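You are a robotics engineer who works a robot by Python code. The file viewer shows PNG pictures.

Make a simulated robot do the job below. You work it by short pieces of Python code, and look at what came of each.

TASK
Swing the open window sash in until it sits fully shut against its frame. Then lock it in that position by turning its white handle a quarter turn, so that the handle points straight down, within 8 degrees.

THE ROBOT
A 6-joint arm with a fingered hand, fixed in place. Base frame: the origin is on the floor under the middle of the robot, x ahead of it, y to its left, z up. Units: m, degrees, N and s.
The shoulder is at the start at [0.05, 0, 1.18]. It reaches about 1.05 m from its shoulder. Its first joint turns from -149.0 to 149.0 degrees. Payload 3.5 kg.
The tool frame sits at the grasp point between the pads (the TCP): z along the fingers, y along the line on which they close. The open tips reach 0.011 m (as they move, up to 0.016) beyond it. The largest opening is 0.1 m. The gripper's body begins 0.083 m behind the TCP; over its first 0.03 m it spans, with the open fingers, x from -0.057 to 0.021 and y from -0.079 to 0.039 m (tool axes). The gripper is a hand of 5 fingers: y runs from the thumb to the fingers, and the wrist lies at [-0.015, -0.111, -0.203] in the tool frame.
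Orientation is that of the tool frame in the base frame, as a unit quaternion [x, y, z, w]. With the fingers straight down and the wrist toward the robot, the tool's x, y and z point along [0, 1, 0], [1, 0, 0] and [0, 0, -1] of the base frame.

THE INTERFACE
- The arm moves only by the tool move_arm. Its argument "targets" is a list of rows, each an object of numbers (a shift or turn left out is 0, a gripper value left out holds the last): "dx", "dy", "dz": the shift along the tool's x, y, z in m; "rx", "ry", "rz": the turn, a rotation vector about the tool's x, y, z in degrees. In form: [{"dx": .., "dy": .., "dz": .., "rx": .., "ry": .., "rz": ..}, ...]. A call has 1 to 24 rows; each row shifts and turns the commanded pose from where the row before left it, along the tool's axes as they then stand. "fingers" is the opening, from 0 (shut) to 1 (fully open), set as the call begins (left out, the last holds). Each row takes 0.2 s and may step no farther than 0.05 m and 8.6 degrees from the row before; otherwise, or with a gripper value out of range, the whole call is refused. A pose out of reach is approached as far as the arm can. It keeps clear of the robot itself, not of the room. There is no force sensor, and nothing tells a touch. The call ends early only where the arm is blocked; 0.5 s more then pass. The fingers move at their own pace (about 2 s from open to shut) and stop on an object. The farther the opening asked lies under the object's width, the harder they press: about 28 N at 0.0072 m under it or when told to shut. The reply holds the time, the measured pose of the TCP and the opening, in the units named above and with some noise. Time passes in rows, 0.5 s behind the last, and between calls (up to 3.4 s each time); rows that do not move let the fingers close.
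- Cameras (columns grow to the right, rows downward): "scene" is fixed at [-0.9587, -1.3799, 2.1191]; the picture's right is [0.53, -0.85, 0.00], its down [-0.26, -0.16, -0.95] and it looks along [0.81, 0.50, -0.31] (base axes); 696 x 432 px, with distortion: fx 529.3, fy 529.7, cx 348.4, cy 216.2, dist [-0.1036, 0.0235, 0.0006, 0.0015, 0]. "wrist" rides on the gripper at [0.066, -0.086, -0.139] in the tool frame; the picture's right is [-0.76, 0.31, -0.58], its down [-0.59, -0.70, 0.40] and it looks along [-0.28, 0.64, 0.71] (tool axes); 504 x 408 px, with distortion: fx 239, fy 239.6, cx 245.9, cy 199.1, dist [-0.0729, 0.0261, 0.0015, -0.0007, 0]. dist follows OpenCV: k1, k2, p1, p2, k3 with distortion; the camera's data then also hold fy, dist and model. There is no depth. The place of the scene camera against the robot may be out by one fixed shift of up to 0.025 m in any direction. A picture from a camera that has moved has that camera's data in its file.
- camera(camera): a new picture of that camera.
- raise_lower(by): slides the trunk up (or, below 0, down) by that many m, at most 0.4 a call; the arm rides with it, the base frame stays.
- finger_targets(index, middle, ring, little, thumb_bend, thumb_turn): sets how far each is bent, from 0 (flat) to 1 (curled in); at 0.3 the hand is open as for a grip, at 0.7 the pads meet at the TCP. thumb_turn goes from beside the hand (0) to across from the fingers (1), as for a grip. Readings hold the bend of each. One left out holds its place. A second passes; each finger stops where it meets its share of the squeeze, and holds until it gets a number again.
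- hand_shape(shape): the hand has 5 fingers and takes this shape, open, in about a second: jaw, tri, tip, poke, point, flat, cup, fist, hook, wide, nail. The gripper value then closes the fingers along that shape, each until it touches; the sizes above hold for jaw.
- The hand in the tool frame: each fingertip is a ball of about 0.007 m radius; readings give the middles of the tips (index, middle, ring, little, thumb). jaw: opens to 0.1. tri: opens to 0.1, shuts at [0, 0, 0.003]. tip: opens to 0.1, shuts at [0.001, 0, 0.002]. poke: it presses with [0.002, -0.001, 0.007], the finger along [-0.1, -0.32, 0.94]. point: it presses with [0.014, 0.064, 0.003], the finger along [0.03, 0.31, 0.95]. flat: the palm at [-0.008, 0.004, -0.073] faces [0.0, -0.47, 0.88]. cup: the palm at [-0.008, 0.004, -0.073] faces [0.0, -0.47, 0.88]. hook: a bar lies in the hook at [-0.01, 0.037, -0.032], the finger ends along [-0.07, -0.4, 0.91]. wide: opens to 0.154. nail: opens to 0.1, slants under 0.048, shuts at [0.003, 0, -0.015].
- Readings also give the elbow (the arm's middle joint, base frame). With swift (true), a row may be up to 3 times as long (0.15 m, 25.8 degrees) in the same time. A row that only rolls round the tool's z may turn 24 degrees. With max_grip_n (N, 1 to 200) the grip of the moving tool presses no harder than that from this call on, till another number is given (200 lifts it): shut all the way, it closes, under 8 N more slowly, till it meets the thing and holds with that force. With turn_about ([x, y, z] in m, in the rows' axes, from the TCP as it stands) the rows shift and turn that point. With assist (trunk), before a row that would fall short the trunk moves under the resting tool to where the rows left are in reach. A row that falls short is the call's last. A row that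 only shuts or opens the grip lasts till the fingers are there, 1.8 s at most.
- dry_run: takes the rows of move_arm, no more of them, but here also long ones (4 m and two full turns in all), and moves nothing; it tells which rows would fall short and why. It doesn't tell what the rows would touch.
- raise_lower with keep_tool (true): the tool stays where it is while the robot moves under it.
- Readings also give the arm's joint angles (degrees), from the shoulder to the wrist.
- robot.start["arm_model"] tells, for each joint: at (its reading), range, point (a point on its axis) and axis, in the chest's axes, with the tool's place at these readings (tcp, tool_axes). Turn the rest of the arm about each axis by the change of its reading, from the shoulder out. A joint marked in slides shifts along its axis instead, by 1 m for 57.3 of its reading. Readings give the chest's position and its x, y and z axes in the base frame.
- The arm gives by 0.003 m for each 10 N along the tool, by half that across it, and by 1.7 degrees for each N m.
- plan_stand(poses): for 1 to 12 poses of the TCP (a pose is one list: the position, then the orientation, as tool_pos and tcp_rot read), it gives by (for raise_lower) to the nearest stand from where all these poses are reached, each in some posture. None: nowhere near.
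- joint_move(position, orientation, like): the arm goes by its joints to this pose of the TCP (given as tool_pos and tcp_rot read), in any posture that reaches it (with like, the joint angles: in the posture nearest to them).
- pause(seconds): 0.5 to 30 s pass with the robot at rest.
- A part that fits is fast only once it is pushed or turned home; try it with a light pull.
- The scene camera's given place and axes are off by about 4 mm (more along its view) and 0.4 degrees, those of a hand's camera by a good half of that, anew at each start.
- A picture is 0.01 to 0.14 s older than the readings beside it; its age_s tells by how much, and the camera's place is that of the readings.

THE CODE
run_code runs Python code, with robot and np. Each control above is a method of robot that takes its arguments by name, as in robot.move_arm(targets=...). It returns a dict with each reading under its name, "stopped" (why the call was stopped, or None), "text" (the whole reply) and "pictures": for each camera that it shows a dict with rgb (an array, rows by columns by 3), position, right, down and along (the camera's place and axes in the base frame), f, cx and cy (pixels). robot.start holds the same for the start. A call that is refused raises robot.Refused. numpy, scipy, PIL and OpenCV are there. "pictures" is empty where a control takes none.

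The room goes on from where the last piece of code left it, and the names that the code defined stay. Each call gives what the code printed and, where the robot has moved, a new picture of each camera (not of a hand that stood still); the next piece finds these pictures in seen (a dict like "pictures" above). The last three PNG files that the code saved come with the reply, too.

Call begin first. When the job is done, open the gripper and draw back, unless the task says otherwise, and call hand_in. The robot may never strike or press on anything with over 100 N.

Request:
begin()

```text
The code runs in /workdir/runs/start0.
clock: 0.0
tool_pos: [0.75, -0.0416, 1.2394]
tcp_rot: [0.707, 0.707, -0.001, 0.0]
opening: 0.0997
shape: jaw
bend: [0.3, 0.3, 0.3, 0.3, 0.3, 0.98]
fingertips: [[0.0061, 0.0551, -0.0007], [-0.0112, 0.0568, 0.0039], [-0.028, 0.0572, 0.0004], [-0.0433, 0.0531, -0.0209], [0.0006, -0.0583, 0.0031]]
joint angles: [5.6, 113.9, 0.0, 9.6, 3.5, -77.1, -5.3]
elbow: [0.55, -0.0485, 1.403]
trunk travel left (down, up): [-0.675, 0.035]
chest position: [-0.0007, 0.0006, 1.1794]
chest axes: [[1.0, 0.0, 0.0005], [0.0, 1.0, -0.0005], [-0.0005, 0.0005, 1.0]]
at 0 s; pictures: scene, wrist
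```

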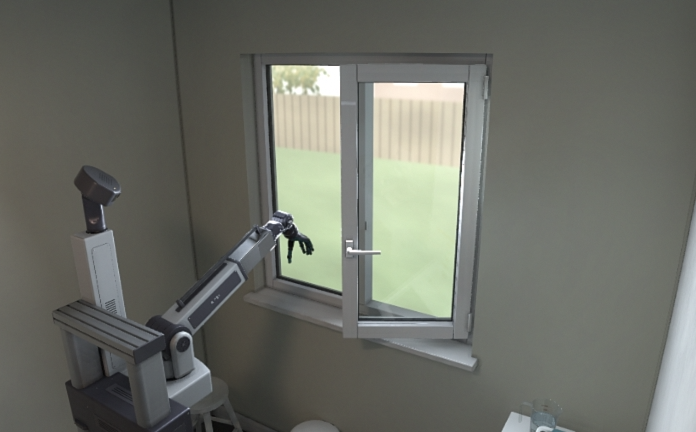

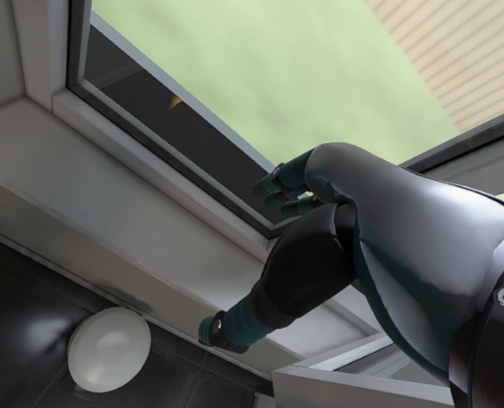

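```python
import numpy as np, cv2
from PIL import Image
s=robot.start
for k,v in s.items():
    if k!='pictures': print(k, v)
for c,p in s['pictures'].items():
    print(c,{k:v for k,v in p.items() if k!='rgb'})
im=s['pictures']['scene']['rgb']
Image.fromarray(im[30:400,220:520]).resize((900,1110),Image.LANCZOS).save('a.png')
Image.fromarray(im[200:300,310:410]).resize((900,900),Image.LANCZOS).save('b.png')
```

```text
stopped None
text clock: 0.0
tool_pos: [0.75, -0.0416, 1.2394]
tcp_rot: [0.707, 0.707, -0.001, 0.0]
opening: 0.0997
shape: jaw
bend: [0.3, 0.3, 0.3, 0.3, 0.3, 0.98]
fingertips: [[0.0061, 0.0551, -0.0007], [-0.0112, 0.0568, 0.0039], [-0.028, 0.0572, 0.0004], [-0.0433, 0.0531, -0.0209], [0.0006, -0.0583, 0.0031]]
joint angles: [5.6, 113.9, 0.0, 9.6, 3.5, -77.1, -5.3]
elbow: [0.55, -0.0485, 1.403]
trunk travel left (down, up): [-0.675, 0.035]
chest position: [-0.0007, 0.0006, 1.1794]
chest axes: [[1.0, 0.0, 0.0005], [0.0, 1.0, -0.0005], [-0.0005, 0.0005, 1.0]]
clock 0.0
tool_pos [0.75, -0.0416, 1.2394]
tcp_rot [0.707, 0.707, -0.001, 0.0]
opening 0.0997
shape jaw
bend [0.3, 0.3, 0.3, 0.3, 0.3, 0.98]
fingertips [[0.0061, 0.0551, -0.0007], [-0.0112, 0.0568, 0.0039], [-0.028, 0.0572, 0.0004], [-0.0433, 0.0531, -0.0209], [0.0006, -0.0583, 0.0031]]
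joint angles [5.6, 113.9, 0.0, 9.6, 3.5, -77.1, -5.3]
elbow [0.55, -0.0485, 1.403]
trunk travel left (down, up) [-0.675, 0.035]
chest position [-0.0007, 0.0006, 1.1794]
chest axes [[1.0, 0.0, 0.0005], [0.0, 1.0, -0.0005], [-0.0005, 0.0005, 1.0]]
arm_model {'at': [5.63, 113.95, 0.0, 9.59, 3.47, -77.1, -5.28], 'range': [[-147.0, 147.0], [38.0, 138.0], [0.0, 0.0], [0.0, 19.0], [-164.0, 164.0], [-115.0, 115.0], [-172.0, 172.0]], 'point': [[0.0506, -0.0006, -0.1297], [0.0506, -0.0006, 0.0003], [0.3781, -0.033, 0.1462], [0.5486, -0.0499, 0.2222], [0.5486, -0.0499, 0.2222], [0.6396, -0.0589, 0.2628], [0.6787, -0.0588, 0.2108]], 'axis': [[-0.0005, 0.0005, -1.0], [-0.0982, -0.9952, -0.0005], [0.0, 0.0, 0.0], [0.9097, -0.0899, 0.4054], [0.9097, -0.0899, 0.4054], [-0.0736, -0.9957, -0.0558], [0.6014, 0.0003, -0.7989]], 'slides': [False, False, False, True, False, False, False], 'tcp': [0.7507, -0.0438, 0.0598], 'tool_axes': [[0.0001, 1.0, 0.0005], [1.0, -0.0001, -0.0005], [-0.0005, 0.0005, -1.0]]}
scene {'position': array([-0.9587, -1.3799,  2.1191]), 'right': array([ 0.5258, -0.8506,  0.    ]), 'down': array([-0.2639, -0.1631, -0.9507]), 'along': array([ 0.8086,  0.4999, -0.3102]), 'f': 529.3, 'cx': 348.4, 'cy': 216.2, 'fy': 529.7, 'dist': array([-0.1036,  0.0235,  0.0006,  0.0015,  0.    ]), 'model': 'radial', 'age_s': 0.103}
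wrist {'position': array([0.6641, 0.0235, 1.3786]), 'right': array([ 0.3061, -0.7565,  0.5781]), 'down': array([-0.7031, -0.5891, -0.3985]), 'along': array([ 0.642 , -0.2844, -0.712 ]), 'f': 239.0, 'cx': 245.9, 'cy': 199.1, 'fy': 239.6, 'dist': array([-0.0729,  0.0261,  0.0015, -0.0007,  0.    ]), 'model': 'radial', 'age_s': 0.101}
at 0 s; pictures: a.png, b.png
```

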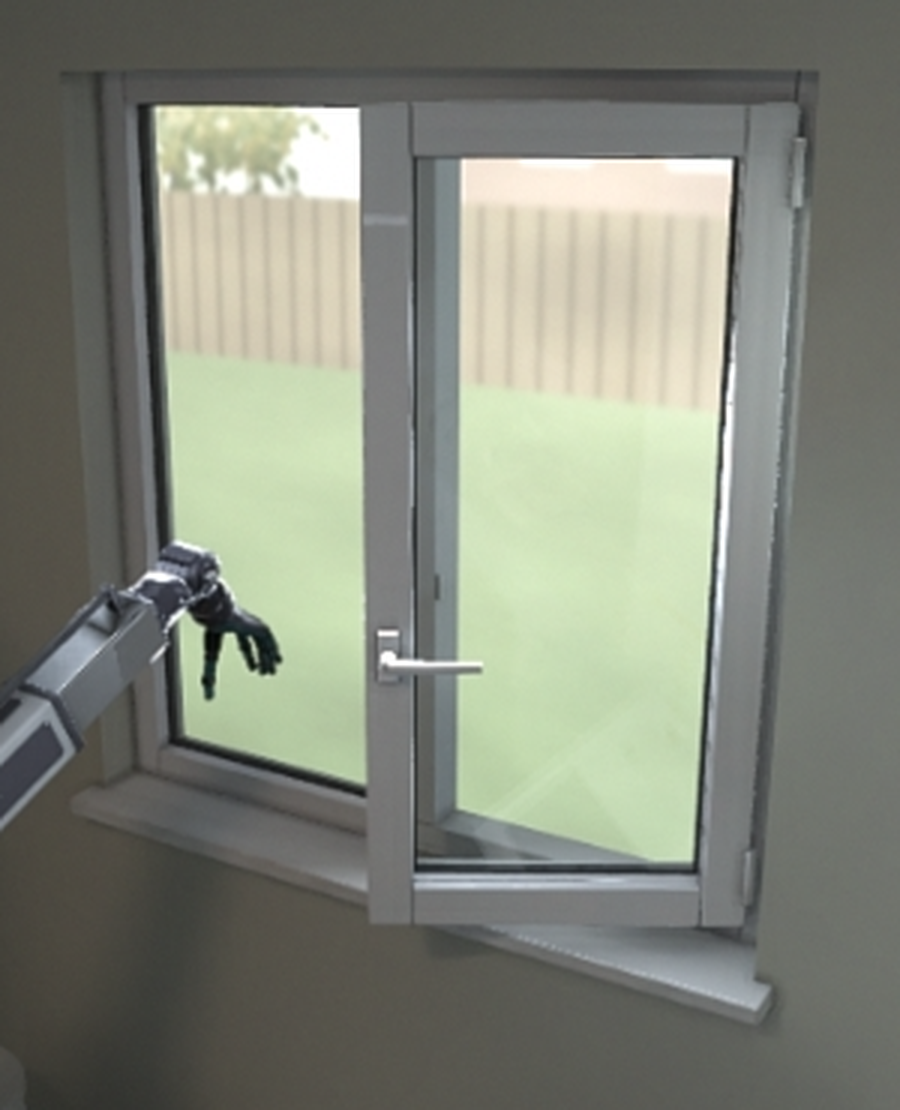

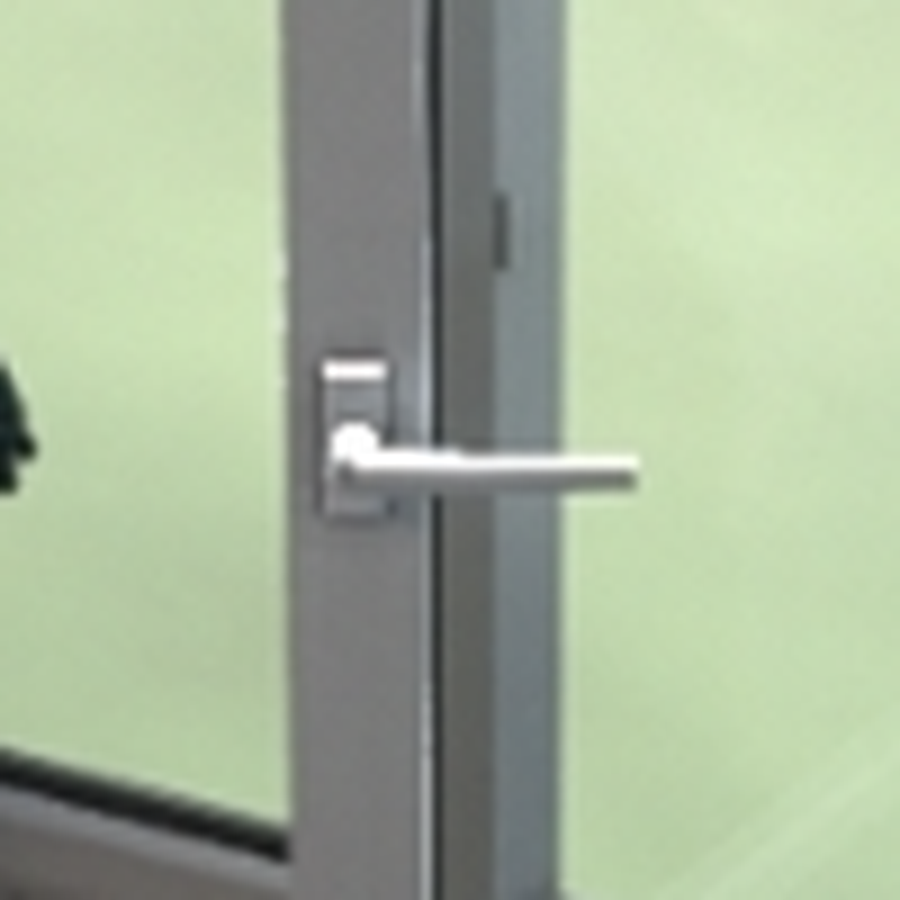

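```python
from scipy.spatial.transform import Rotation as Rot
def K(p): return np.array([[p['f'],0,p['cx']],[0,p['fy'],p['cy']],[0,0,1.]])
def Rc(p):
    M=np.array([p['right'],p['down'],p['along']]).T
    U,_,Vt=np.linalg.svd(M); return U@Vt
def ray(p,u,v):
    xy=cv2.undistortPointsIter(np.array([[[u,v]]],float),K(p),np.array(p['dist'],float),None,None,(3,50,1e-9))[0,0]
    d=Rc(p)@np.array([xy[0],xy[1],1]); return np.array(p['position'],float),d/np.linalg.norm(d)
def proj(p,X):
    X=np.atleast_2d(np.array(X,float)); Y=(X-p['position'])@Rc(p)
    return cv2.projectPoints(Y,np.zeros(3),np.zeros(3),K(p),np.array(p['dist'],float))[0][:,0]
def tri(obs):
    A=np.zeros((3,3));b=np.zeros(3)
    for p,u,v in obs:
        o,d=ray(p,u,v);M=np.eye(3)-np.outer(d,d);A+=M;b+=M@o
    X=np.linalg.solve(A,b)
    return X,[np.round(proj(p,X)[0]-[u,v],1) for p,u,v in obs]
def hit(p,u,v,ax,val):
    o,d=ray(p,u,v); return o+d*(val-o[ax])/d[ax]
def crop(p,x0,y0,x1,y1,sc,name,gam=1.0,grid=20):
    im=p['rgb'][y0:y1,x0:x1].astype(float)/255
    im=(im**gam*255).astype(np.uint8)
    im=cv2.resize(im,None,fx=sc,fy=sc,interpolation=cv2.INTER_CUBIC)
    for x in range((x0//grid+1)*grid,x1,grid):
        X=int((x-x0+.5)*sc); cv2.line(im,(X,0),(X,8),(255,0,0),1); cv2.putText(im,str(x),(X-12,20),0,0.4,(255,0,0),1)
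    for y in range((y0//grid+1)*grid,y1,grid):
        Y=int((y-y0+.5)*sc); cv2.line(im,(0,Y),(8,Y),(255,0,0),1); cv2.putText(im,str(y),(10,Y+4),0,0.4,(255,0,0),1)
    Image.fromarray(im).save(name)
S0=s['pictures']['scene'];W0=s['pictures']['wrist']
crop(W0,0,0,504,408,2.5,'a.png',0.6)
crop(S0,230,240,500,390,5,'b.png',0.7)
# fixed glass lower-left corner
print(tri([(S0,277,276),(W0,67,88)]))
print(tri([(S0,343.5,338),(W0,273,373)]))
print(proj(S0,s['tool_pos']))
```

```text
(array([0.98467311, 0.26900633, 0.96784118]), [array([-1.5,  0.2]), array([5.1, 0.9])])
(array([ 0.71945745, -0.33550731,  0.94163769]), [array([ 3.6, -2.9]), array([-8.7,  5.4])])
[[293.87523749 254.23582058]]
at 0 s; pictures: a.png, b.png
```

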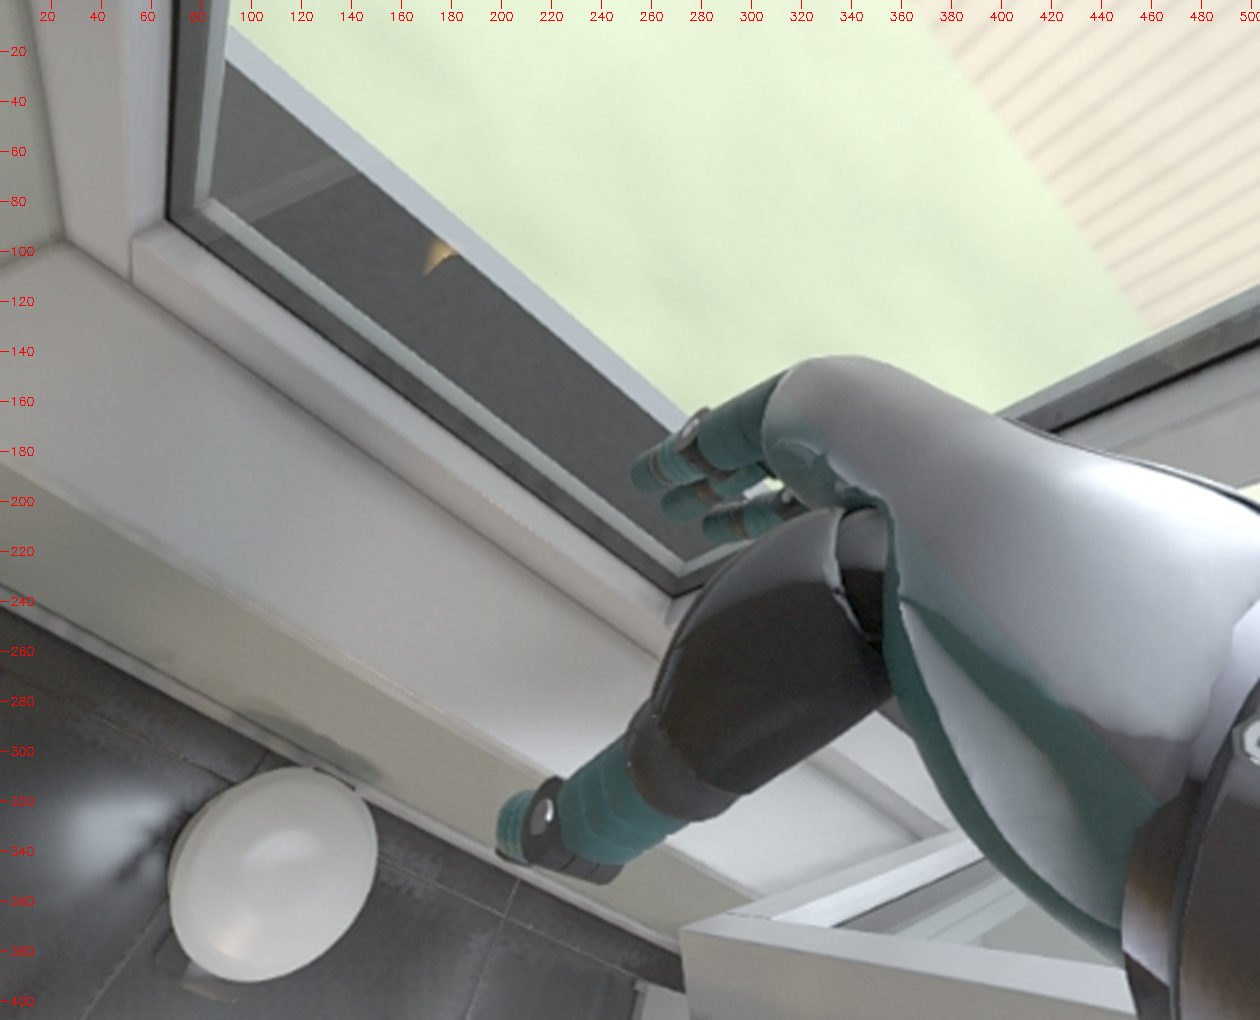

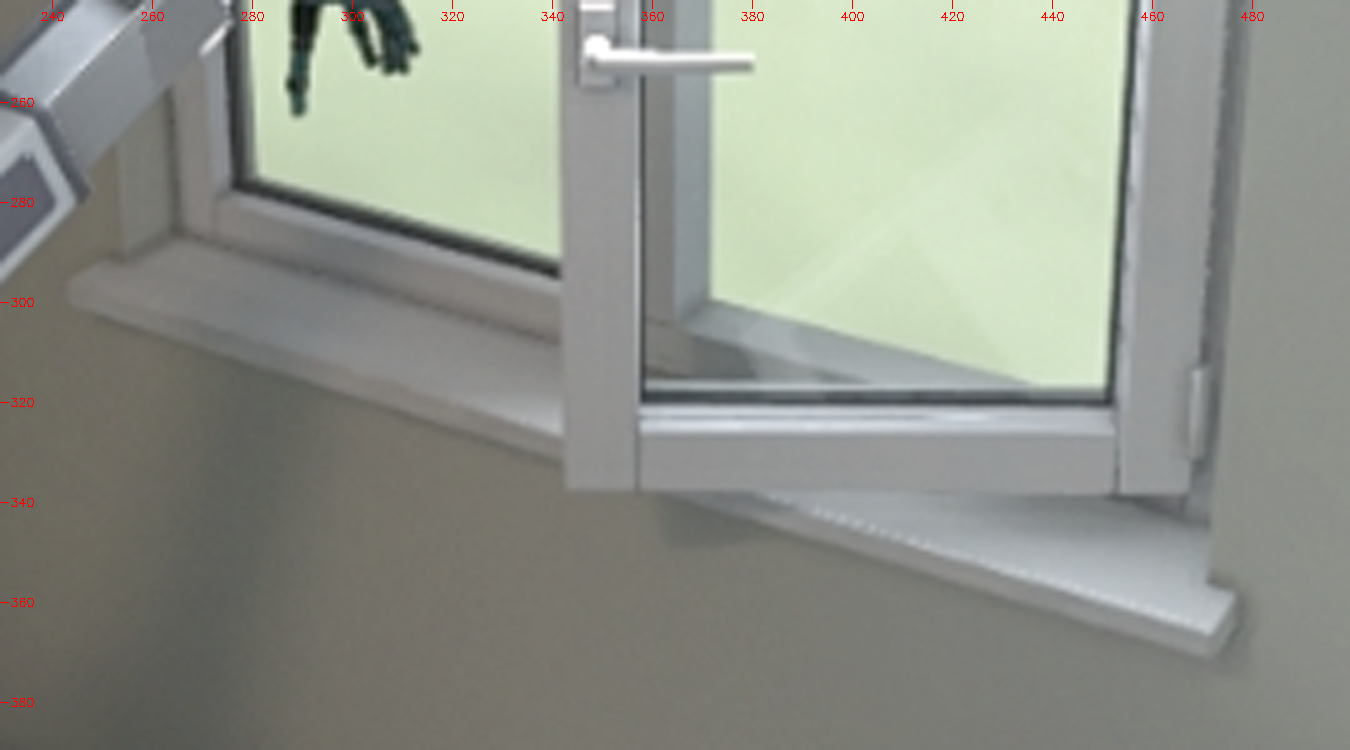

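```python
def pose(r): return np.array(r['tool_pos'],float),Rot.from_quat(r['tcp_rot']).as_matrix()
P,R=pose(s)
tips=P+np.array(s['fingertips'])@R.T
print(proj(S0,tips)); print(proj(W0,tips))
crop(S0,270,205,330,275,14,'a.png',0.7,10)
for z in (0.93,0.95):
    print(z,[hit(S0,u,v,2,z).round(3) for u,v in [(342.7,337.4),(467,338.2)]])
    print(z,[hit(S0,u,v,2,z-0.03).round(3) for u,v in [(243,296),(472,366.5),(476,358),(265,286),(470,344)]])
for x in (0.69,0.71,0.73,0.75):
    print(x,[hit(S0,u,v,0,x).round(3) for u,v in [(349,252),(380,252.3),(342.7,337.4),(340,64)]])
```

```text
[[300.24422261 249.89291114]
 [303.60841859 251.48419498]
 [306.68139337 251.46420947]
 [308.81340717 247.95264488]
 [285.5854424  259.19541728]]
[[254.7952575  188.47156879]
 [266.57423057 200.97846413]
 [282.58652013 209.9697701 ]
 [311.16216899 214.57202983]
 [203.22499667 327.98905791]]
0.93 [array([ 0.71 , -0.319,  0.93 ]), array([ 0.98 , -0.776,  0.93 ])]
0.93 [array([0.82 , 0.353, 0.9  ]), array([ 0.832, -0.853,  0.9  ]), array([ 0.899, -0.847,  0.9  ]), array([0.972, 0.334, 0.9  ]), array([ 0.99 , -0.789,  0.9  ])]
0.95 [array([ 0.682, -0.337,  0.95 ]), array([ 0.947, -0.787,  0.95 ])]
0.95 [array([0.791, 0.324, 0.92 ]), array([ 0.803, -0.862,  0.92 ]), array([ 0.869, -0.856,  0.92 ]), array([0.94 , 0.306, 0.92 ]), array([ 0.958, -0.798,  0.92 ])]
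0.69 [array([ 0.69 , -0.363,  1.339]), array([ 0.69 , -0.502,  1.367]), array([ 0.69 , -0.332,  0.944]), array([ 0.69 , -0.325,  2.054])]
0.71 [array([ 0.71 , -0.351,  1.329]), array([ 0.71 , -0.491,  1.358]), array([ 0.71 , -0.319,  0.93 ]), array([ 0.71 , -0.312,  2.053])]
0.73 [array([ 0.73 , -0.339,  1.32 ]), array([ 0.73 , -0.48 ,  1.349]), array([ 0.73 , -0.307,  0.916]), array([ 0.73 , -0.299,  2.053])]
0.75 [array([ 0.75 , -0.326,  1.311]), array([ 0.75, -0.47,  1.34]), array([ 0.75 , -0.294,  0.902]), array([ 0.75 , -0.287,  2.052])]
at 0 s; pictures: a.png
```

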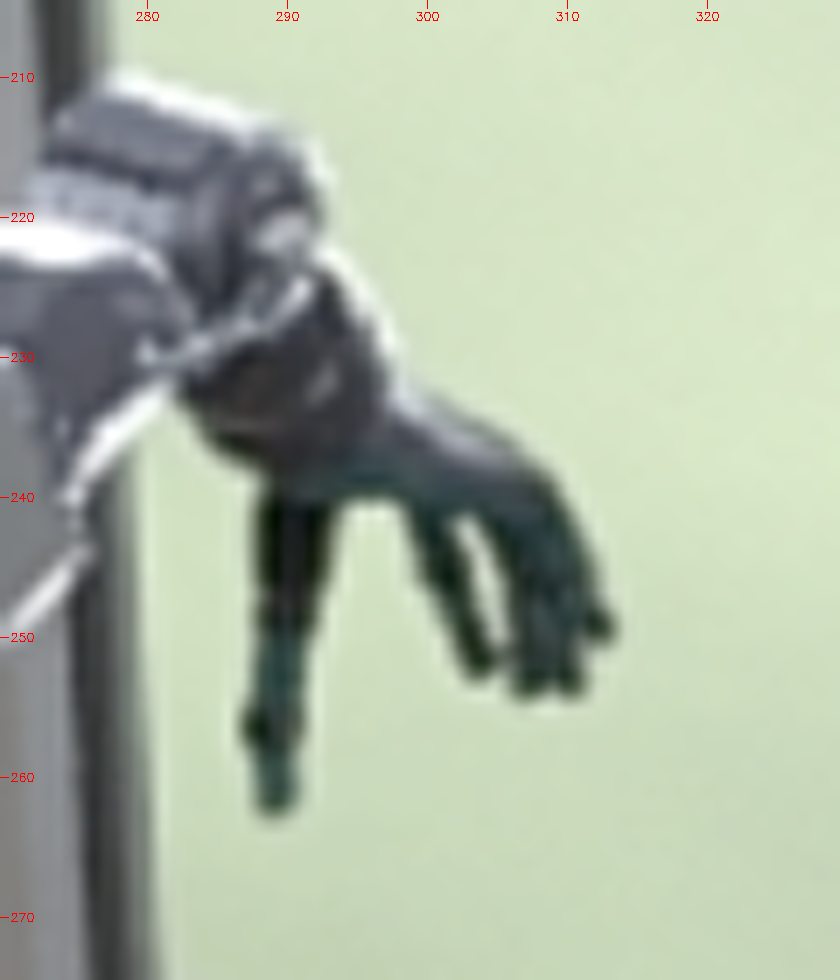

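```python
from scipy.optimize import least_squares
from scipy.spatial.transform import Slerp
SH=-(0.0155*S0['right']+0.008*S0['down'])
def fixS(p):
    q=dict(p); q['position']=np.array(p['position'])+SH; return q
S0c=fixS(S0); print(proj(S0c,tips))
AM=s['arm_model']; q0=np.array(AM['at'])
def fk(q,cz=1.1794,full=False):
    T=np.eye(4); pts=[]
    for i in range(7):
        a=np.array(AM['axis'][i],float); p=np.array(AM['point'][i]); d=q[i]-q0[i]
        pts.append((T@np.r_[p,1])[:3]+[0,0,cz])
        if np.linalg.norm(a)<.5: continue
        a/=np.linalg.norm(a); M=np.eye(4)
        if AM['slides'][i]: M[:3,3]=a*d/57.3
        else:
            r=Rot.from_rotvec(a*np.radians(d)).as_matrix(); M[:3,:3]=r; M[:3,3]=p-r@p
        T=T@M
    P=(T@np.r_[AM['tcp'],1])[:3]+[0,0,cz]; R=T[:3,:3]@Rot.from_matrix(np.array(AM['tool_axes']).T).as_matrix()
    return (P,R,pts) if full else (P,R)
def ik(P,R,qi,cz=1.1794):
    idx=[0,1,3,4,5,6]
    def f(x):
        q=np.zeros(7);q[idx]=x;p,r=fk(q,cz)
        return np.r_[(p-P)*10,Rot.from_matrix(r@R.T).as_rotvec()]
    o=least_squares(f,np.array(qi,float)[idx]); q=np.zeros(7);q[idx]=o.x
    return q,o.cost
print(fk(q0))
np.set_printoptions(precision=4,suppress=True,linewidth=150)
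for q in ([5.6,114,0,1,3.5,-100,-5],[30,114,0,1,3.5,-100,-5],[60,114,0,1,3.5,-100,-5]):
    P_,R_,pts=fk(q,full=True); print(P_,pts[5],np.hypot(P_[0]-.05,P_[1]))
for z in (0.92,0.93,0.94):
    print(z,[hit(S0c,u,v,2,z).round(3) for u,v in [(342.7,337.4),(467,338.2)]])
print(tri([(S0c,276,277.5),(W0,65.5,87)]))
print(tri([(S0c,342.7,337.4),(W0,272,372)]))
print(tri([(S0c,265,286),(W0,25.5,96)]))
```

```text
[[303.6943674  251.6807647 ]
 [307.06830724 253.27644565]
 [310.15577084 253.26336938]
 [312.31459927 249.765277  ]
 [289.17041993 261.05682507]]
(array([ 0.7507, -0.0438,  1.2392]), array([[ 1.00124974e-04,  9.99999870e-01, -4.99974873e-04],
       [ 9.99999870e-01, -9.98749745e-05,  5.00024872e-04],
       [ 4.99974873e-04, -5.00024872e-04, -9.99999750e-01]]))
[ 0.5268 -0.0218  1.1523] [ 0.5031 -0.0452  1.3818] 0.47726273834696026
[ 0.4755 -0.2166  1.1522] [ 0.4443 -0.2281  1.3818] 0.4774585487525036
[ 0.3106 -0.4001  1.1522] [ 0.278  -0.3944  1.3818] 0.4774838940176376
0.92 [array([ 0.729, -0.289,  0.92 ]), array([ 1.003, -0.753,  0.92 ])]
0.93 [array([ 0.715, -0.298,  0.93 ]), array([ 0.986, -0.758,  0.93 ])]
0.94 [array([ 0.701, -0.307,  0.94 ]), array([ 0.97 , -0.763,  0.94 ])]
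(array([0.9759, 0.2766, 0.9707]), [array([ 0.2, -0. ]), array([-0.8, -0.2])])
(array([ 0.7155, -0.3191,  0.9532]), [array([ 4.2, -3.4]), array([-10.7,   6.7])])
(array([0.9401, 0.3234, 0.9241]), [array([0.3, 0. ]), array([-1.3, -0.4])])
at 0 s; pictures: none, as the robot has not moved
```

```python
cmdP,cmdR=pose(s); cmdR=Rot.from_quat([0.7071,0.7071,0,0]).as_matrix()
last=s
def show(r):
    P,R=pose(r)
    print('t',r['clock'],'pos',P,'err',((P-cmdP)*1000).round(1),'rot err',np.degrees(Rot.from_matrix(R@cmdR.T).as_rotvec()).round(2),'open',r['opening'],'q',r['joint angles'],'cz',r['chest position'][2],'stopped',r['stopped'])
def mkrows(poses,step=0.03,ang=6.0):
    rows=[];tr=[];P,R=cmdP.copy(),cmdR.copy()
    for P1,R1 in poses:
        P1=np.array(P1,float)
        rv=Rot.from_matrix(R.T@R1).as_rotvec()
        n=max(1,int(np.ceil(max(np.linalg.norm(P1-P)/step,np.degrees(np.linalg.norm(rv))/ang)-1e-6)))
        Pa,Ra=P.copy(),R.copy()
        for i in range(1,n+1):
            Pn=Pa+(P1-Pa)*i/n; Rn=Ra@Rot.from_rotvec(rv*i/n).as_matrix()
            d=R.T@(Pn-P); w=np.degrees(rv/n)
            rows.append(dict(dx=float(d[0]),dy=float(d[1]),dz=float(d[2]),rx=float(w[0]),ry=float(w[1]),rz=float(w[2])))
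            P,R=Pn,Rn; tr.append((P,R))
    return rows,tr
def go(poses,step=0.03,ang=6.0,**kw):
    global cmdP,cmdR,last
    rows,tr=mkrows(poses,step,ang)
    for i in range(0,len(rows),24):
        r=robot.move_arm(targets=rows[i:i+24],**kw); last=r
        cmdP,cmdR=tr[min(i+24,len(rows))-1]
        show(r)
        if r['stopped']:
            print(r['text']); break
    return r
def jpath(qa,qb,n=10,cz=None):
    cz=cz or last['chest position'][2]
    return [fk(np.array(qa)+(np.array(qb)-np.array(qa))*i/n,cz) for i in range(1,n+1)]
qa=[5.6,114,0,1.5,3.5,-90,-5]; qb=[55,114,0,1.5,3.5,-90,-5]
r=go(jpath(q0,qa,6)+jpath(qa,qb,12),step=0.045,ang=8)
print(r['text'])
```

```text
t 4.8 pos [ 0.3721 -0.4173  1.1651] err [-0.1 -2.6  2. ] rot err [0.13 0.29 0.3 ] open 0.0997 q [55.0, 113.9, 0.0, 1.8, 3.4, -90.2, -5.2] cz 1.1793 stopped None
clock: 4.8
tool_pos: [0.3721, -0.4173, 1.1651]
tcp_rot: [0.929, 0.351, -0.032, -0.11]
opening: 0.0997
shape: jaw
bend: [0.3, 0.3, 0.3, 0.3, 0.3, 0.98]
fingertips: [[0.0061, 0.0551, -0.0007], [-0.0112, 0.0568, 0.0039], [-0.028, 0.0572, 0.0004], [-0.0433, 0.0531, -0.0209], [0.0006, -0.0583, 0.0031]]
joint angles: [55.0, 113.9, 0.0, 1.8, 3.4, -90.2, -5.2]
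elbow: [0.2651, -0.3076, 1.3467]
joints allow a turn about the tool's z of: [80.0, -50.0]
trunk travel left (down, up): [-0.675, 0.035]
chest position: [-0.0012, -0.0011, 1.1793]
chest axes: [[1.0, 0.0, 0.0012], [0.0, 1.0, 0.0002], [-0.0012, -0.0002, 1.0]]
at 5 s; pictures: scene, wrist
```

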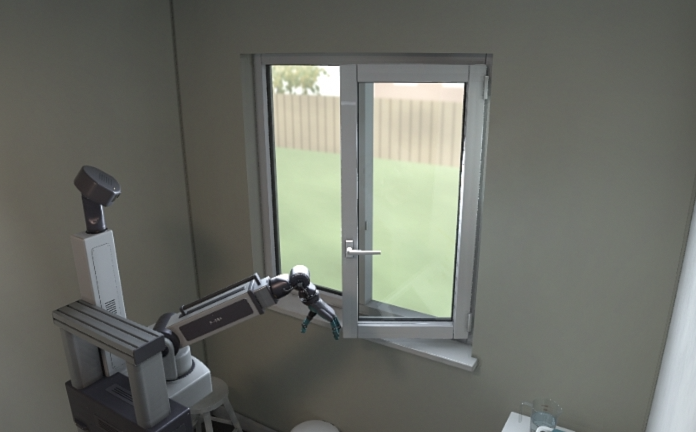

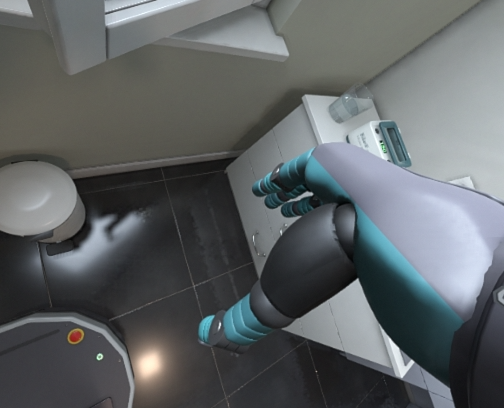

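```python
V=[(S0c,W0),(fixS(seen['scene']),seen['wrist'])]
def Rz(a): return Rot.from_euler('z',a,degrees=True).as_matrix()
def Ry(a): return Rot.from_euler('y',a,degrees=True).as_matrix()
def Rx(a): return Rot.from_euler('x',a,degrees=True).as_matrix()
RA=np.array([[0,1,0],[0,0,1],[1,0,0]],float).T  # tool x=+y, y=up, z=+x
WR=np.array([-0.015,-0.111,-0.203])
qn=np.array(last['joint angles'])
R1=Rz(10)@Ry(35)@RA
wr=fk([62,114,0,1.5,0,0,0],full=True)[2][5]
P1=wr-R1@WR
q1,c=ik(P1,R1,[62,114,0,1.5,-70,-80,30]); print(P1,q1,c)
for P_,R_ in jpath(qn,q1,8): print(P_)
```

```text
[ 0.4917 -0.3544  1.3598] [ 62.0037 113.977    0.       1.4923  84.4029 -72.7526 -65.5355] 2.6848709541442275e-22
[ 0.3992 -0.4065  1.172 ]
[ 0.4227 -0.3949  1.1855]
[ 0.4438 -0.384   1.2043]
[ 0.462  -0.3742  1.2279]
[ 0.4765 -0.3659  1.256 ]
[ 0.4866 -0.3596  1.2879]
[ 0.4918 -0.3557  1.3228]
[ 0.4917 -0.3544  1.3597]
at 5 s; pictures: none, as the robot has not moved
```

```python
r=go(jpath(qn,q1,16),step=0.045,ang=8)
```

```text
t 8.4 pos [ 0.4931 -0.3565  1.3613] err [ 1.4 -2.1  1.6] rot err [-0.03  0.12  0.05] open 0.0997 q [61.8, 113.9, 0.0, 1.7, 84.1, -72.7, -65.5] cz 1.1793 stopped None
at 8 s; pictures: scene, wrist
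```

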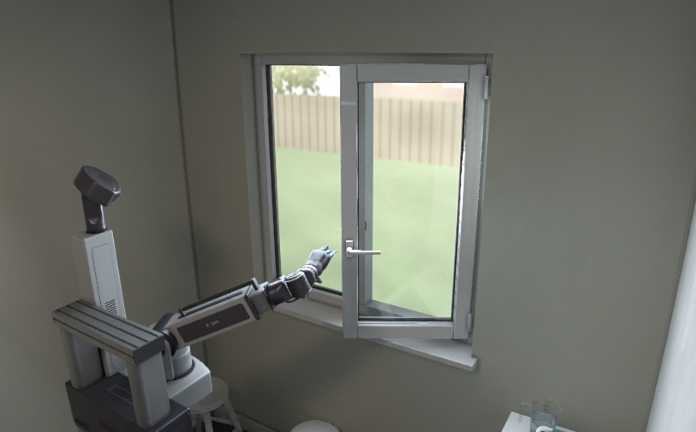

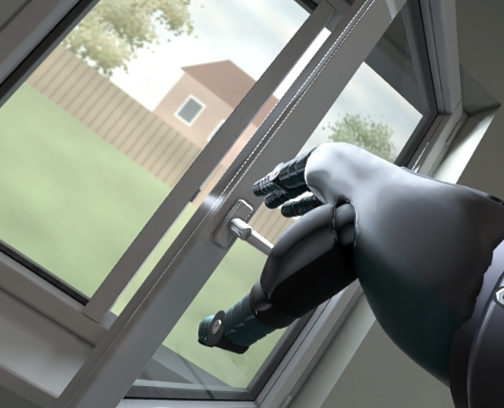

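```python
V.append((fixS(seen['scene']),seen['wrist']))
def snap():
    robot.pause(0.5)
    w=robot.camera('wrist')['pictures']['wrist']; sc=robot.camera('scene')['pictures']['scene']
    V.append((fixS(sc),w)); return len(V)-1
R2=Rz(-15)@Ry(50)@RA
P2=np.array([0.47,-0.50,1.27]); print(ik(P2,R2,last['joint angles']))
go([(P2,R2)]); i=snap()
R3=Rz(-30)@Ry(50)@RA
P3=np.array([0.55,-0.40,1.22]); print(ik(P3,R3,last['joint angles']))
crop(V[2][1],150,130,350,330,5,'a.png',0.7)
crop(V[3][1],0,0,504,408,2.5,'b.png',0.7)
```

```text
(array([ 65.6596, 109.1542,   0.    ,   2.9777,  61.1848, -59.3313, -58.1649]), np.float64(1.0871937873599522e-21))
t 10.1 pos [ 0.4698 -0.5037  1.2727] err [-0.2 -3.7  2.7] rot err [ 0.42 -0.11  0.02] open 0.0997 q [65.7, 109.2, 0.0, 3.3, 61.3, -59.6, -57.7] cz 1.1793 stopped None
Traceback (most recent call last):
  File "code8", line 9, in <module>
    go([(P2,R2)]); i=snap()
                     ~~~~^^
  File "code8", line 4, in snap
    robot.pause(0.5)
    ~~~~~~~~~~~^^^^^
TypeError: Robot.__getattr__.<locals>.call() takes 0 positional arguments but 1 was given
at 10 s; pictures: scene, wrist
```

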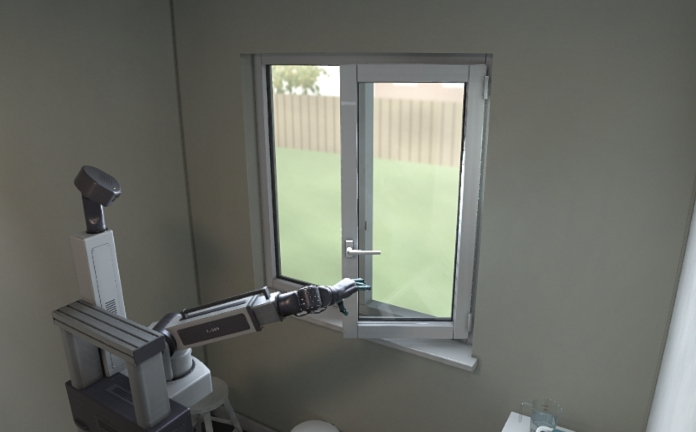

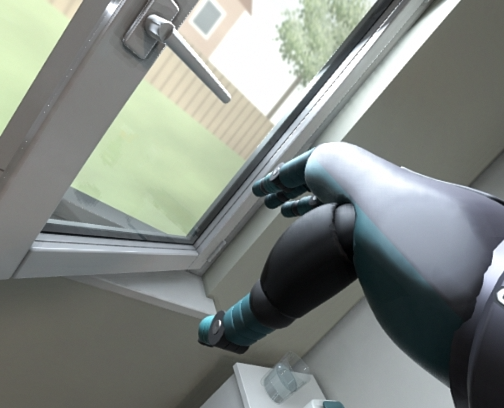

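```python
def snap():
    global last
    last=robot.pause(seconds=0.5); show(last)
    w=robot.camera(camera='wrist')['pictures']['wrist']; sc=robot.camera(camera='scene')['pictures']['scene']
    V.append((fixS(sc),w)); return len(V)-1
print(snap())
R3=Rz(-28)@Ry(30)@RA
P3=np.array([0.55,-0.42,1.30]); print(ik(P3,R3,last['joint angles']))
crop(V[2][1],150,130,350,330,5,'a.png',0.7)
crop(V[3][1],0,0,300,330,3.5,'b.png',0.7)
```

```text
t 10.6 pos [ 0.4699 -0.5032  1.2731] err [-0.1 -3.2  3.1] rot err [ 0.25 -0.24 -0.03] open 0.0997 q [65.7, 109.3, 0.0, 3.2, 61.2, -59.5, -57.7] cz 1.1793 stopped None
3
(array([ 48.351 , 106.1754,   0.    ,  -1.6494,  67.7227, -21.9007, -63.588 ]), np.float64(2.0488474697596164e-16))
at 11 s; pictures: scene, wrist, a.png, b.png
```

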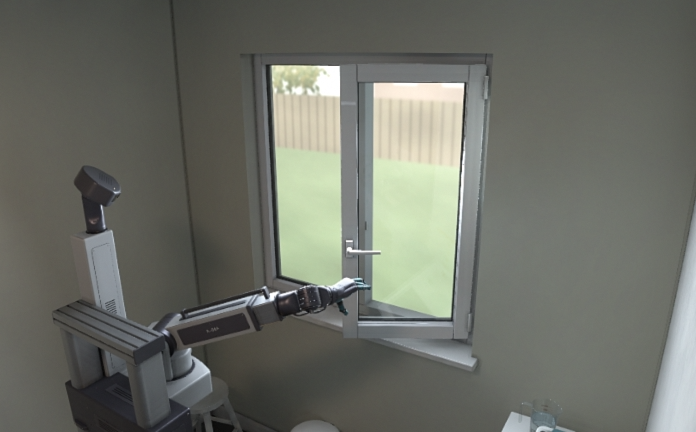

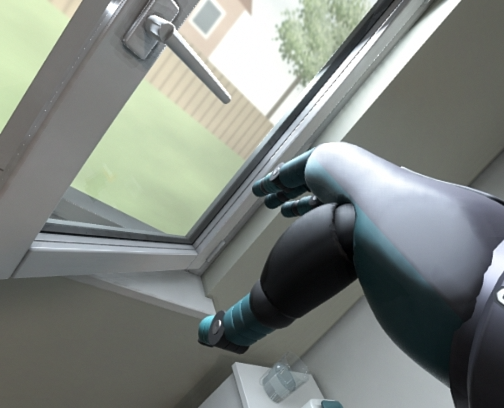

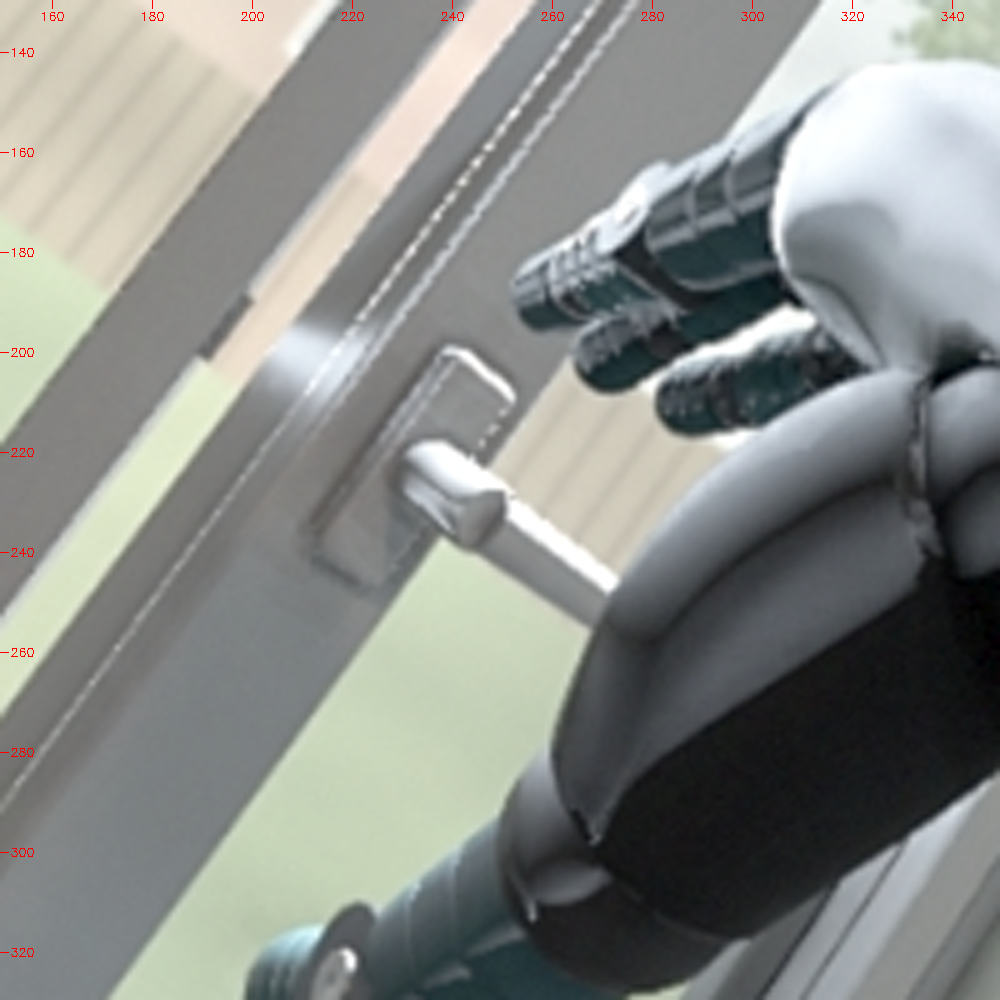

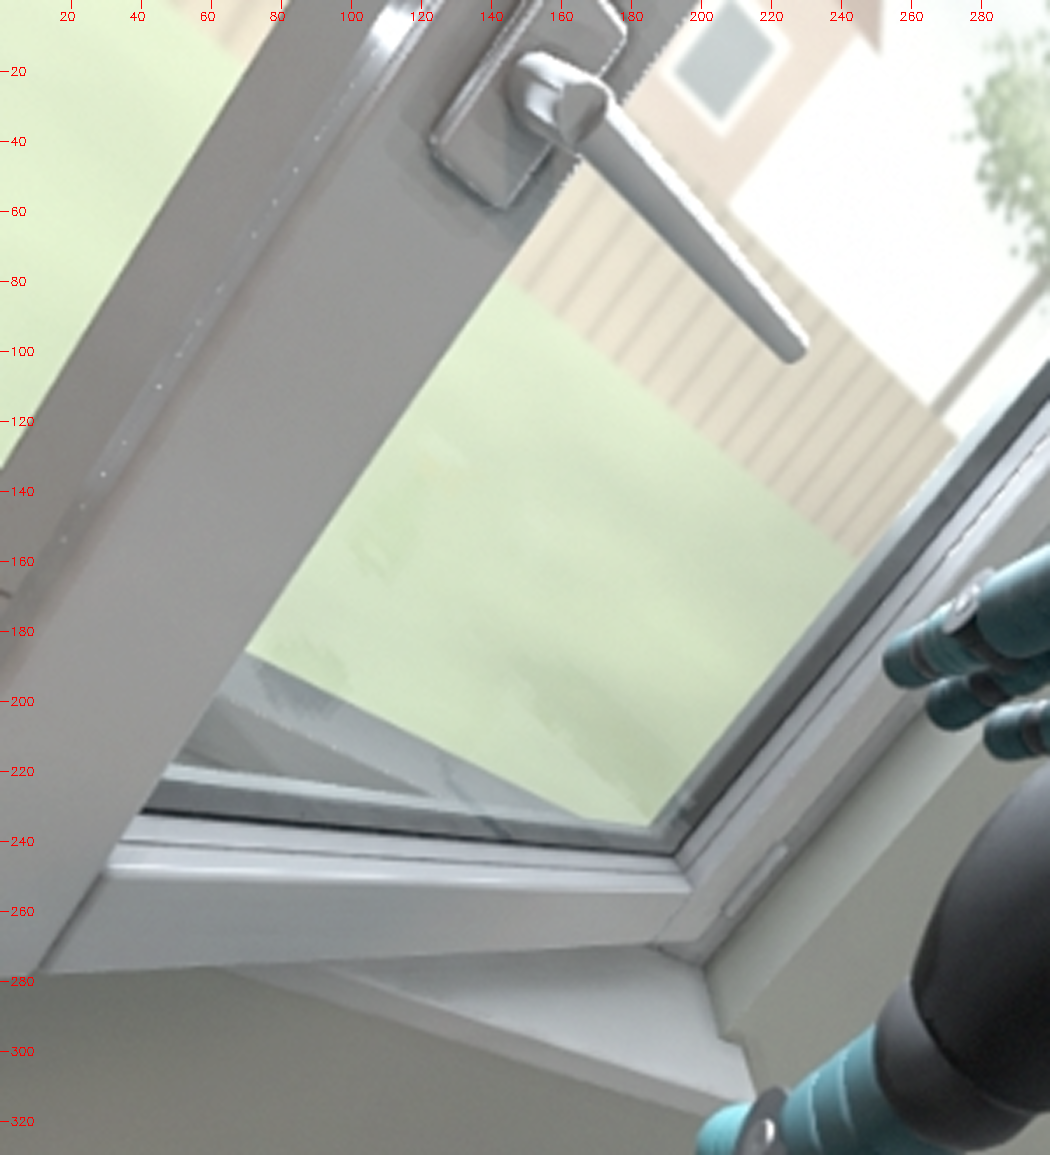

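```python
S2,W2=V[2];S3,W3=V[3];S1,W1=V[1]
print('hub end',tri([(W2,246.5,233),(W3,165.5,31.5),(S3,348.5,253)]))
print('hub end ww',tri([(W2,246.5,233),(W3,165.5,31.5)]))
print('tip',tri([(W3,227,100),(S3,380,252.3)]))
print('plate bl',tri([(W2,212,238),(W3,123.5,41)]))
print('plate br',tri([(W2,224,247),(W3,143.5,59)]))
print('plate tr',tri([(W2,252.5,209.5),(W3,178.5,10)]))
print('rail seam bottom',tri([(W3,11,278),(S3,357,337.5)]))
print('rail seam bottom R',tri([(W3,186,269),(S3,453,338.3)]))
print('hinge top',tri([(W3,223,241),(S3,470,313)]))
print('hinge bot',tri([(W3,208,261),(S3,468.5,331.5)]))
print('corner',tri([(W1,70,75),(S3,342.7,337.4)]))
crop(W1,0,0,320,130,4,'a.png',0.7)
crop(S3,330,220,400,280,14,'b.png',0.7,10)
```

```text
hub end (array([ 0.6273, -0.3807,  1.3693]), [array([-0.9,  0.3]), array([1.5, 1. ]), array([-0.2, -0.2])])
hub end ww (array([ 0.6231, -0.38  ,  1.3693]), [array([-0.8,  0.3]), array([ 1. , -0.4])])
tip (array([ 0.6912, -0.484 ,  1.3701]), [array([ 0. , -1.1]), array([0.2, 0.3])])
plate bl (array([ 0.6554, -0.3516,  1.3366]), [array([-0.3,  0.2]), array([ 0.5, -0.2])])
plate br (array([ 0.6669, -0.3746,  1.3355]), [array([ 0.1, -0.1]), array([-0.2,  0.1])])
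plate tr (array([ 0.6628, -0.3753,  1.4019]), [array([-0.5,  0.2]), array([ 0.7, -0.3])])
rail seam bottom (array([ 0.6838, -0.3875,  0.9733]), [array([ 0.4, -0.3]), array([-0.1,  0.1])])
rail seam bottom R (array([ 0.8853, -0.7299,  0.9714]), [array([ 0.2, -0.5]), array([-0.1,  0.4])])
hinge top (array([ 0.9138, -0.7838,  1.09  ]), [array([ 0.3, -0.8]), array([-0.1,  0.6])])
hinge bot (array([ 0.9082, -0.7861,  1.01  ]), [array([ 0.1, -0.2]), array([-0. ,  0.1])])
corner (array([ 0.6587, -0.335 ,  0.9714]), [array([-0.3,  0.9]), array([ 0.2, -0.2])])
at 11 s; pictures: a.png, b.png
```

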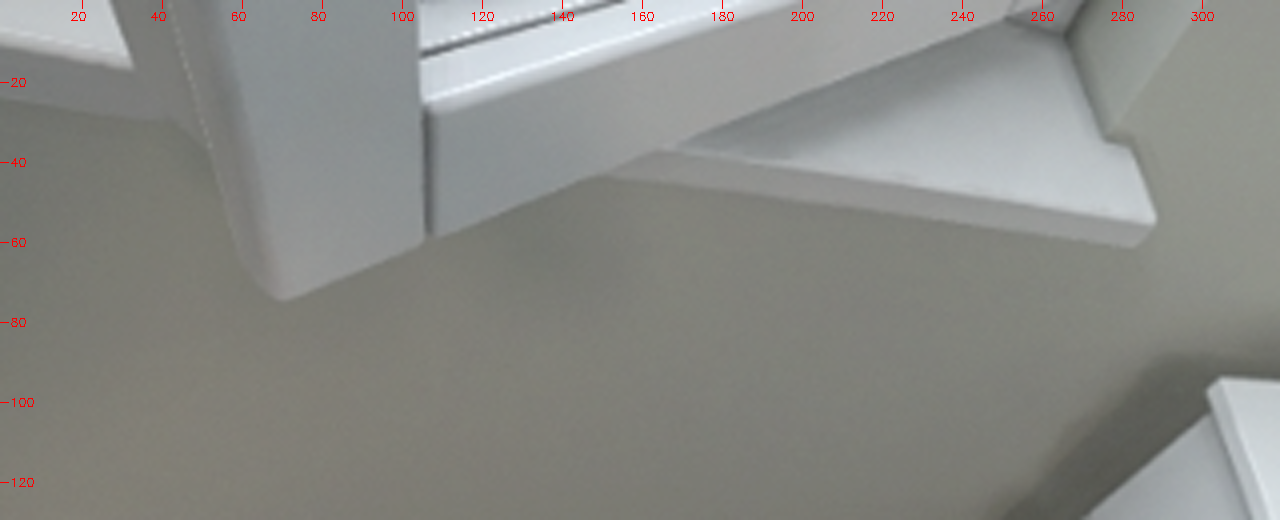

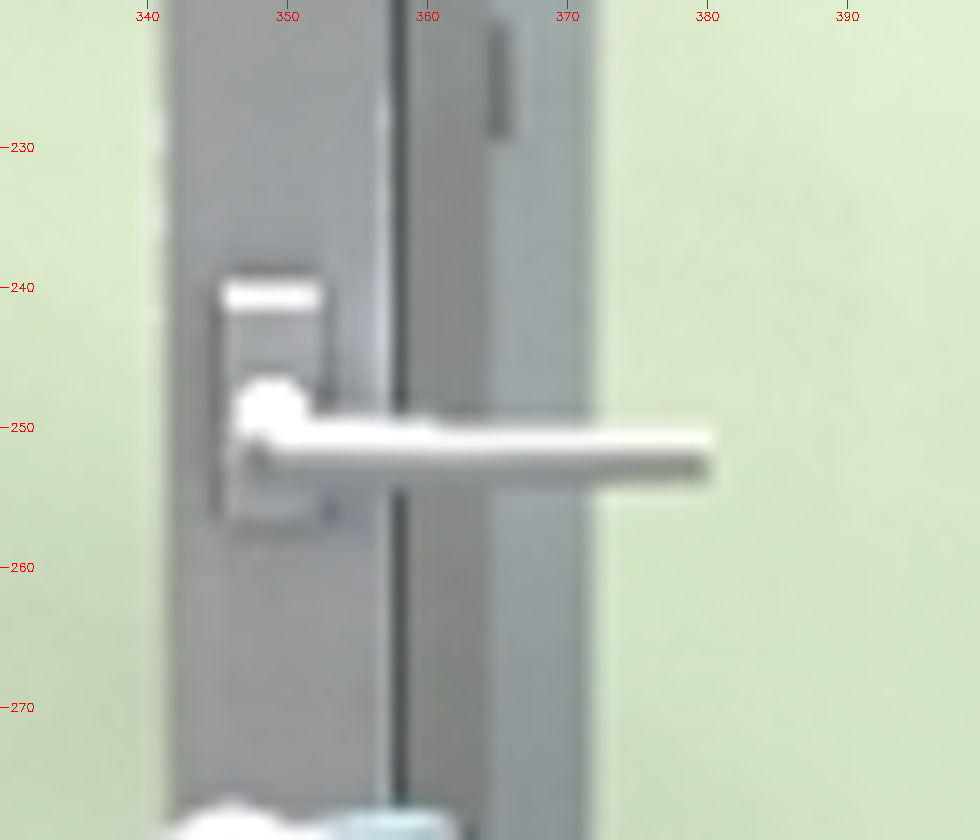

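```python
print('frame corner R',tri([(W3,201.5,276),(W1,266.5,8)]))
print('sill corner R',tri([(W1,288.5,54),(S3,472,366)]))
print('sill L',hit(S3,243.5,296.5,2,0.925), hit(S3,472,366,2,0.925))
print('sill edge W0',[hit(W0,u,v,2,0.925) for u,v in [(0,184),(160,274),(300,360)]])
print('frame edge W0',[hit(W0,u,v,2,0.925) for u,v in [(25.5,96),(120,157),(260,262)]])
H=np.array([0.911,-0.785,0])
def sp(th,u,n,z): return H+Rz(th)@np.array([n,u,0])+[0,0,z]
q=[55,95,0,8,-60,60,50]
for th,n in [(30,-0.09),(30,-0.006),(20,-0.006),(10,-0.006),(0,-0.006)]:
    q,c=ik(sp(th,0.495,n,1.27),Rz(th)@RA,q); print(th,q.round(1),round(c,6))
AX=sp(0,0.492,-0.038,1.369)
for a in (0,30,45,60,90,95):
    q,c=ik(AX+Rx(a)@[0,-0.06,0],Rx(a)@RA,q); print(a,q.round(1),round(c,6))
```

```text
frame corner R (array([ 0.9426, -0.8285,  0.9329]), [array([ 0.4, -0.5]), array([-0.4,  0.8])])
sill corner R (array([ 0.7952, -0.8482,  0.9324]), [array([-0.2,  0.5]), array([ 0.1, -0.3])])
sill L [0.7862 0.3366 0.925 ] [ 0.804  -0.8452  0.925 ]
sill edge W0 [array([0.7885, 0.2219, 0.925 ]), array([ 0.7972, -0.061 ,  0.925 ]), array([ 0.7852, -0.4386,  0.925 ])]
frame edge W0 [array([0.9404, 0.3213, 0.925 ]), array([0.9521, 0.1323, 0.925 ]), array([ 0.9392, -0.2573,  0.925 ])]
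30 [ 54.6  88.2   0.    8.7 -52.8  86.8  85.2] 0.0
30 [ 47.1  88.2   0.    9.5 -52.   80.9  80.7] 0.0
20 [ 39.   88.2   0.    9.4 -48.1  66.9  68.6] 0.0
10 [ 31.3  88.3   0.   10.8 -40.4  54.5  54.2] 0.0
0 [ 25.   88.4   0.   13.7 -28.5  45.1  36.7] 0.0
0 [ 30.7  96.2   0.   14.  -37.9  41.6  49.8] 0.0
30 [ 26.   94.6   0.   12.1 -10.   27.3  47.5] 0.0
45 [23.3 94.9  0.  11.3 12.2 20.8 37.9] 0.0
60 [20.7 96.   0.  10.6 45.4 16.8 17.3] 0.0
90 [ 16.3 100.1   0.   10.  114.7  22.9 -26.6] 0.0
95 [ 15.8 101.    0.   10.1 122.3  25.2 -29.9] 0.0
at 11 s; pictures: none, as the robot has not moved
```

```python
qn=np.array(last['joint angles'])
qt=np.array([68,100,0,3,-45,50,55.])
def sashc(P,th): 
    d=Rz(th).T@(P-H); return np.array([d[1],d[0],P[2]])
for P_,R_ in jpath(qn,qt,6): print(P_,sashc(P_,30))
Pt,Rt=fk(qt)
r=robot.joint_move(position=[float(x) for x in Pt],orientation=[float(x) for x in Rot.from_matrix(Rt).as_quat()],like=[float(x) for x in qt])
cmdP,cmdR=Pt,Rt; last=r; show(r); print(r['text'])
```

```text
[ 0.4371 -0.5872  1.259 ] [ 0.4082 -0.3115  1.259 ]
[ 0.3945 -0.6503  1.2778] [ 0.3749 -0.3799  1.2778]
[ 0.3643 -0.6797  1.3228] [ 0.3646 -0.4208  1.3228]
[ 0.3624 -0.67    1.3738] [ 0.3739 -0.4176  1.3738]
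[ 0.3905 -0.625   1.404 ] [ 0.3988 -0.3708  1.404 ]
[ 0.4329 -0.556   1.3921] [ 0.4374 -0.2996  1.3921]
Traceback (most recent call last):
  File "code12", line 8, in <module>
    r=robot.joint_move(position=[float(x) for x in Pt],orientation=[float(x) for x in Rot.from_matrix(Rt).as_quat()],like=[float(x) for x in qt])
Refused: it found no way there; nothing moved
at 11 s; pictures: scene, wrist
```

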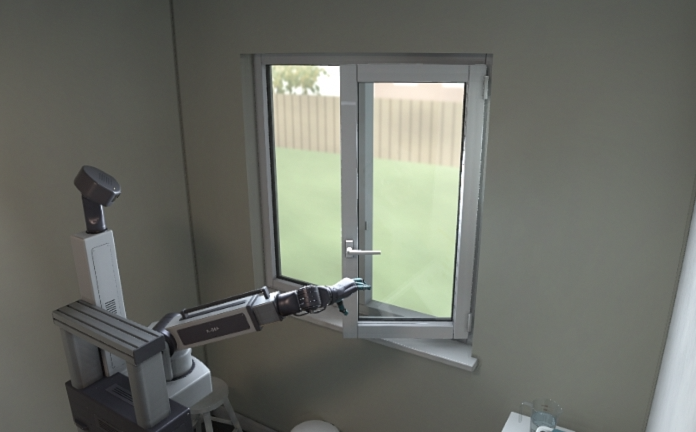

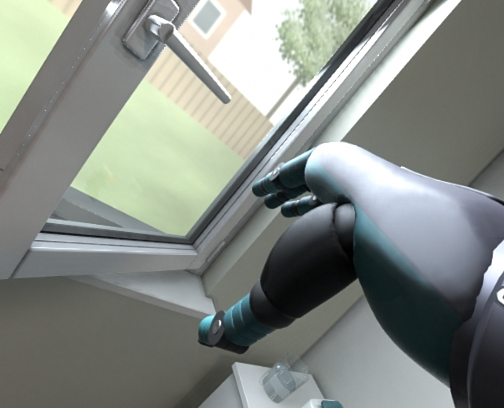

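```python
qm1=np.array([66,104,0,3,0,-25,0.]); qm2=np.array([66,100,0,3,0,25,0.])
pp=jpath(qn,qm1,10)+jpath(qm1,qm2,9)
print(np.array([sashc(p,30) for p,_ in pp]))
r=go(pp,step=0.045,ang=8)
```

```text
[[ 0.451  -0.2574  1.2581]
 [ 0.4386 -0.2761  1.2457]
 [ 0.4274 -0.2955  1.2357]
 [ 0.4172 -0.3152  1.2282]
 [ 0.4082 -0.3348  1.2231]
 [ 0.4001 -0.3537  1.2205]
 [ 0.393  -0.3716  1.2202]
 [ 0.3868 -0.388   1.2221]
 [ 0.3815 -0.4025  1.226 ]
 [ 0.3768 -0.4149  1.2315]
 [ 0.3699 -0.4156  1.2472]
 [ 0.3648 -0.4161  1.2634]
 [ 0.3616 -0.4165  1.2799]
 [ 0.3602 -0.4166  1.2965]
 [ 0.3607 -0.4165  1.313 ]
 [ 0.363  -0.4163  1.3294]
 [ 0.3671 -0.4159  1.3454]
 [ 0.373  -0.4152  1.3608]
 [ 0.3807 -0.4144  1.3756]]
t 14.9 pos [ 0.3626 -0.6648  1.374 ] err [ 0.8 -2.3 -1.6] rot err [-0.11 -0.14  0.  ] open 0.0997 q [65.7, 99.7, 0.0, 3.2, 0.6, 25.4, -0.7] cz 1.1793 stopped None
at 15 s; pictures: scene, wrist
```

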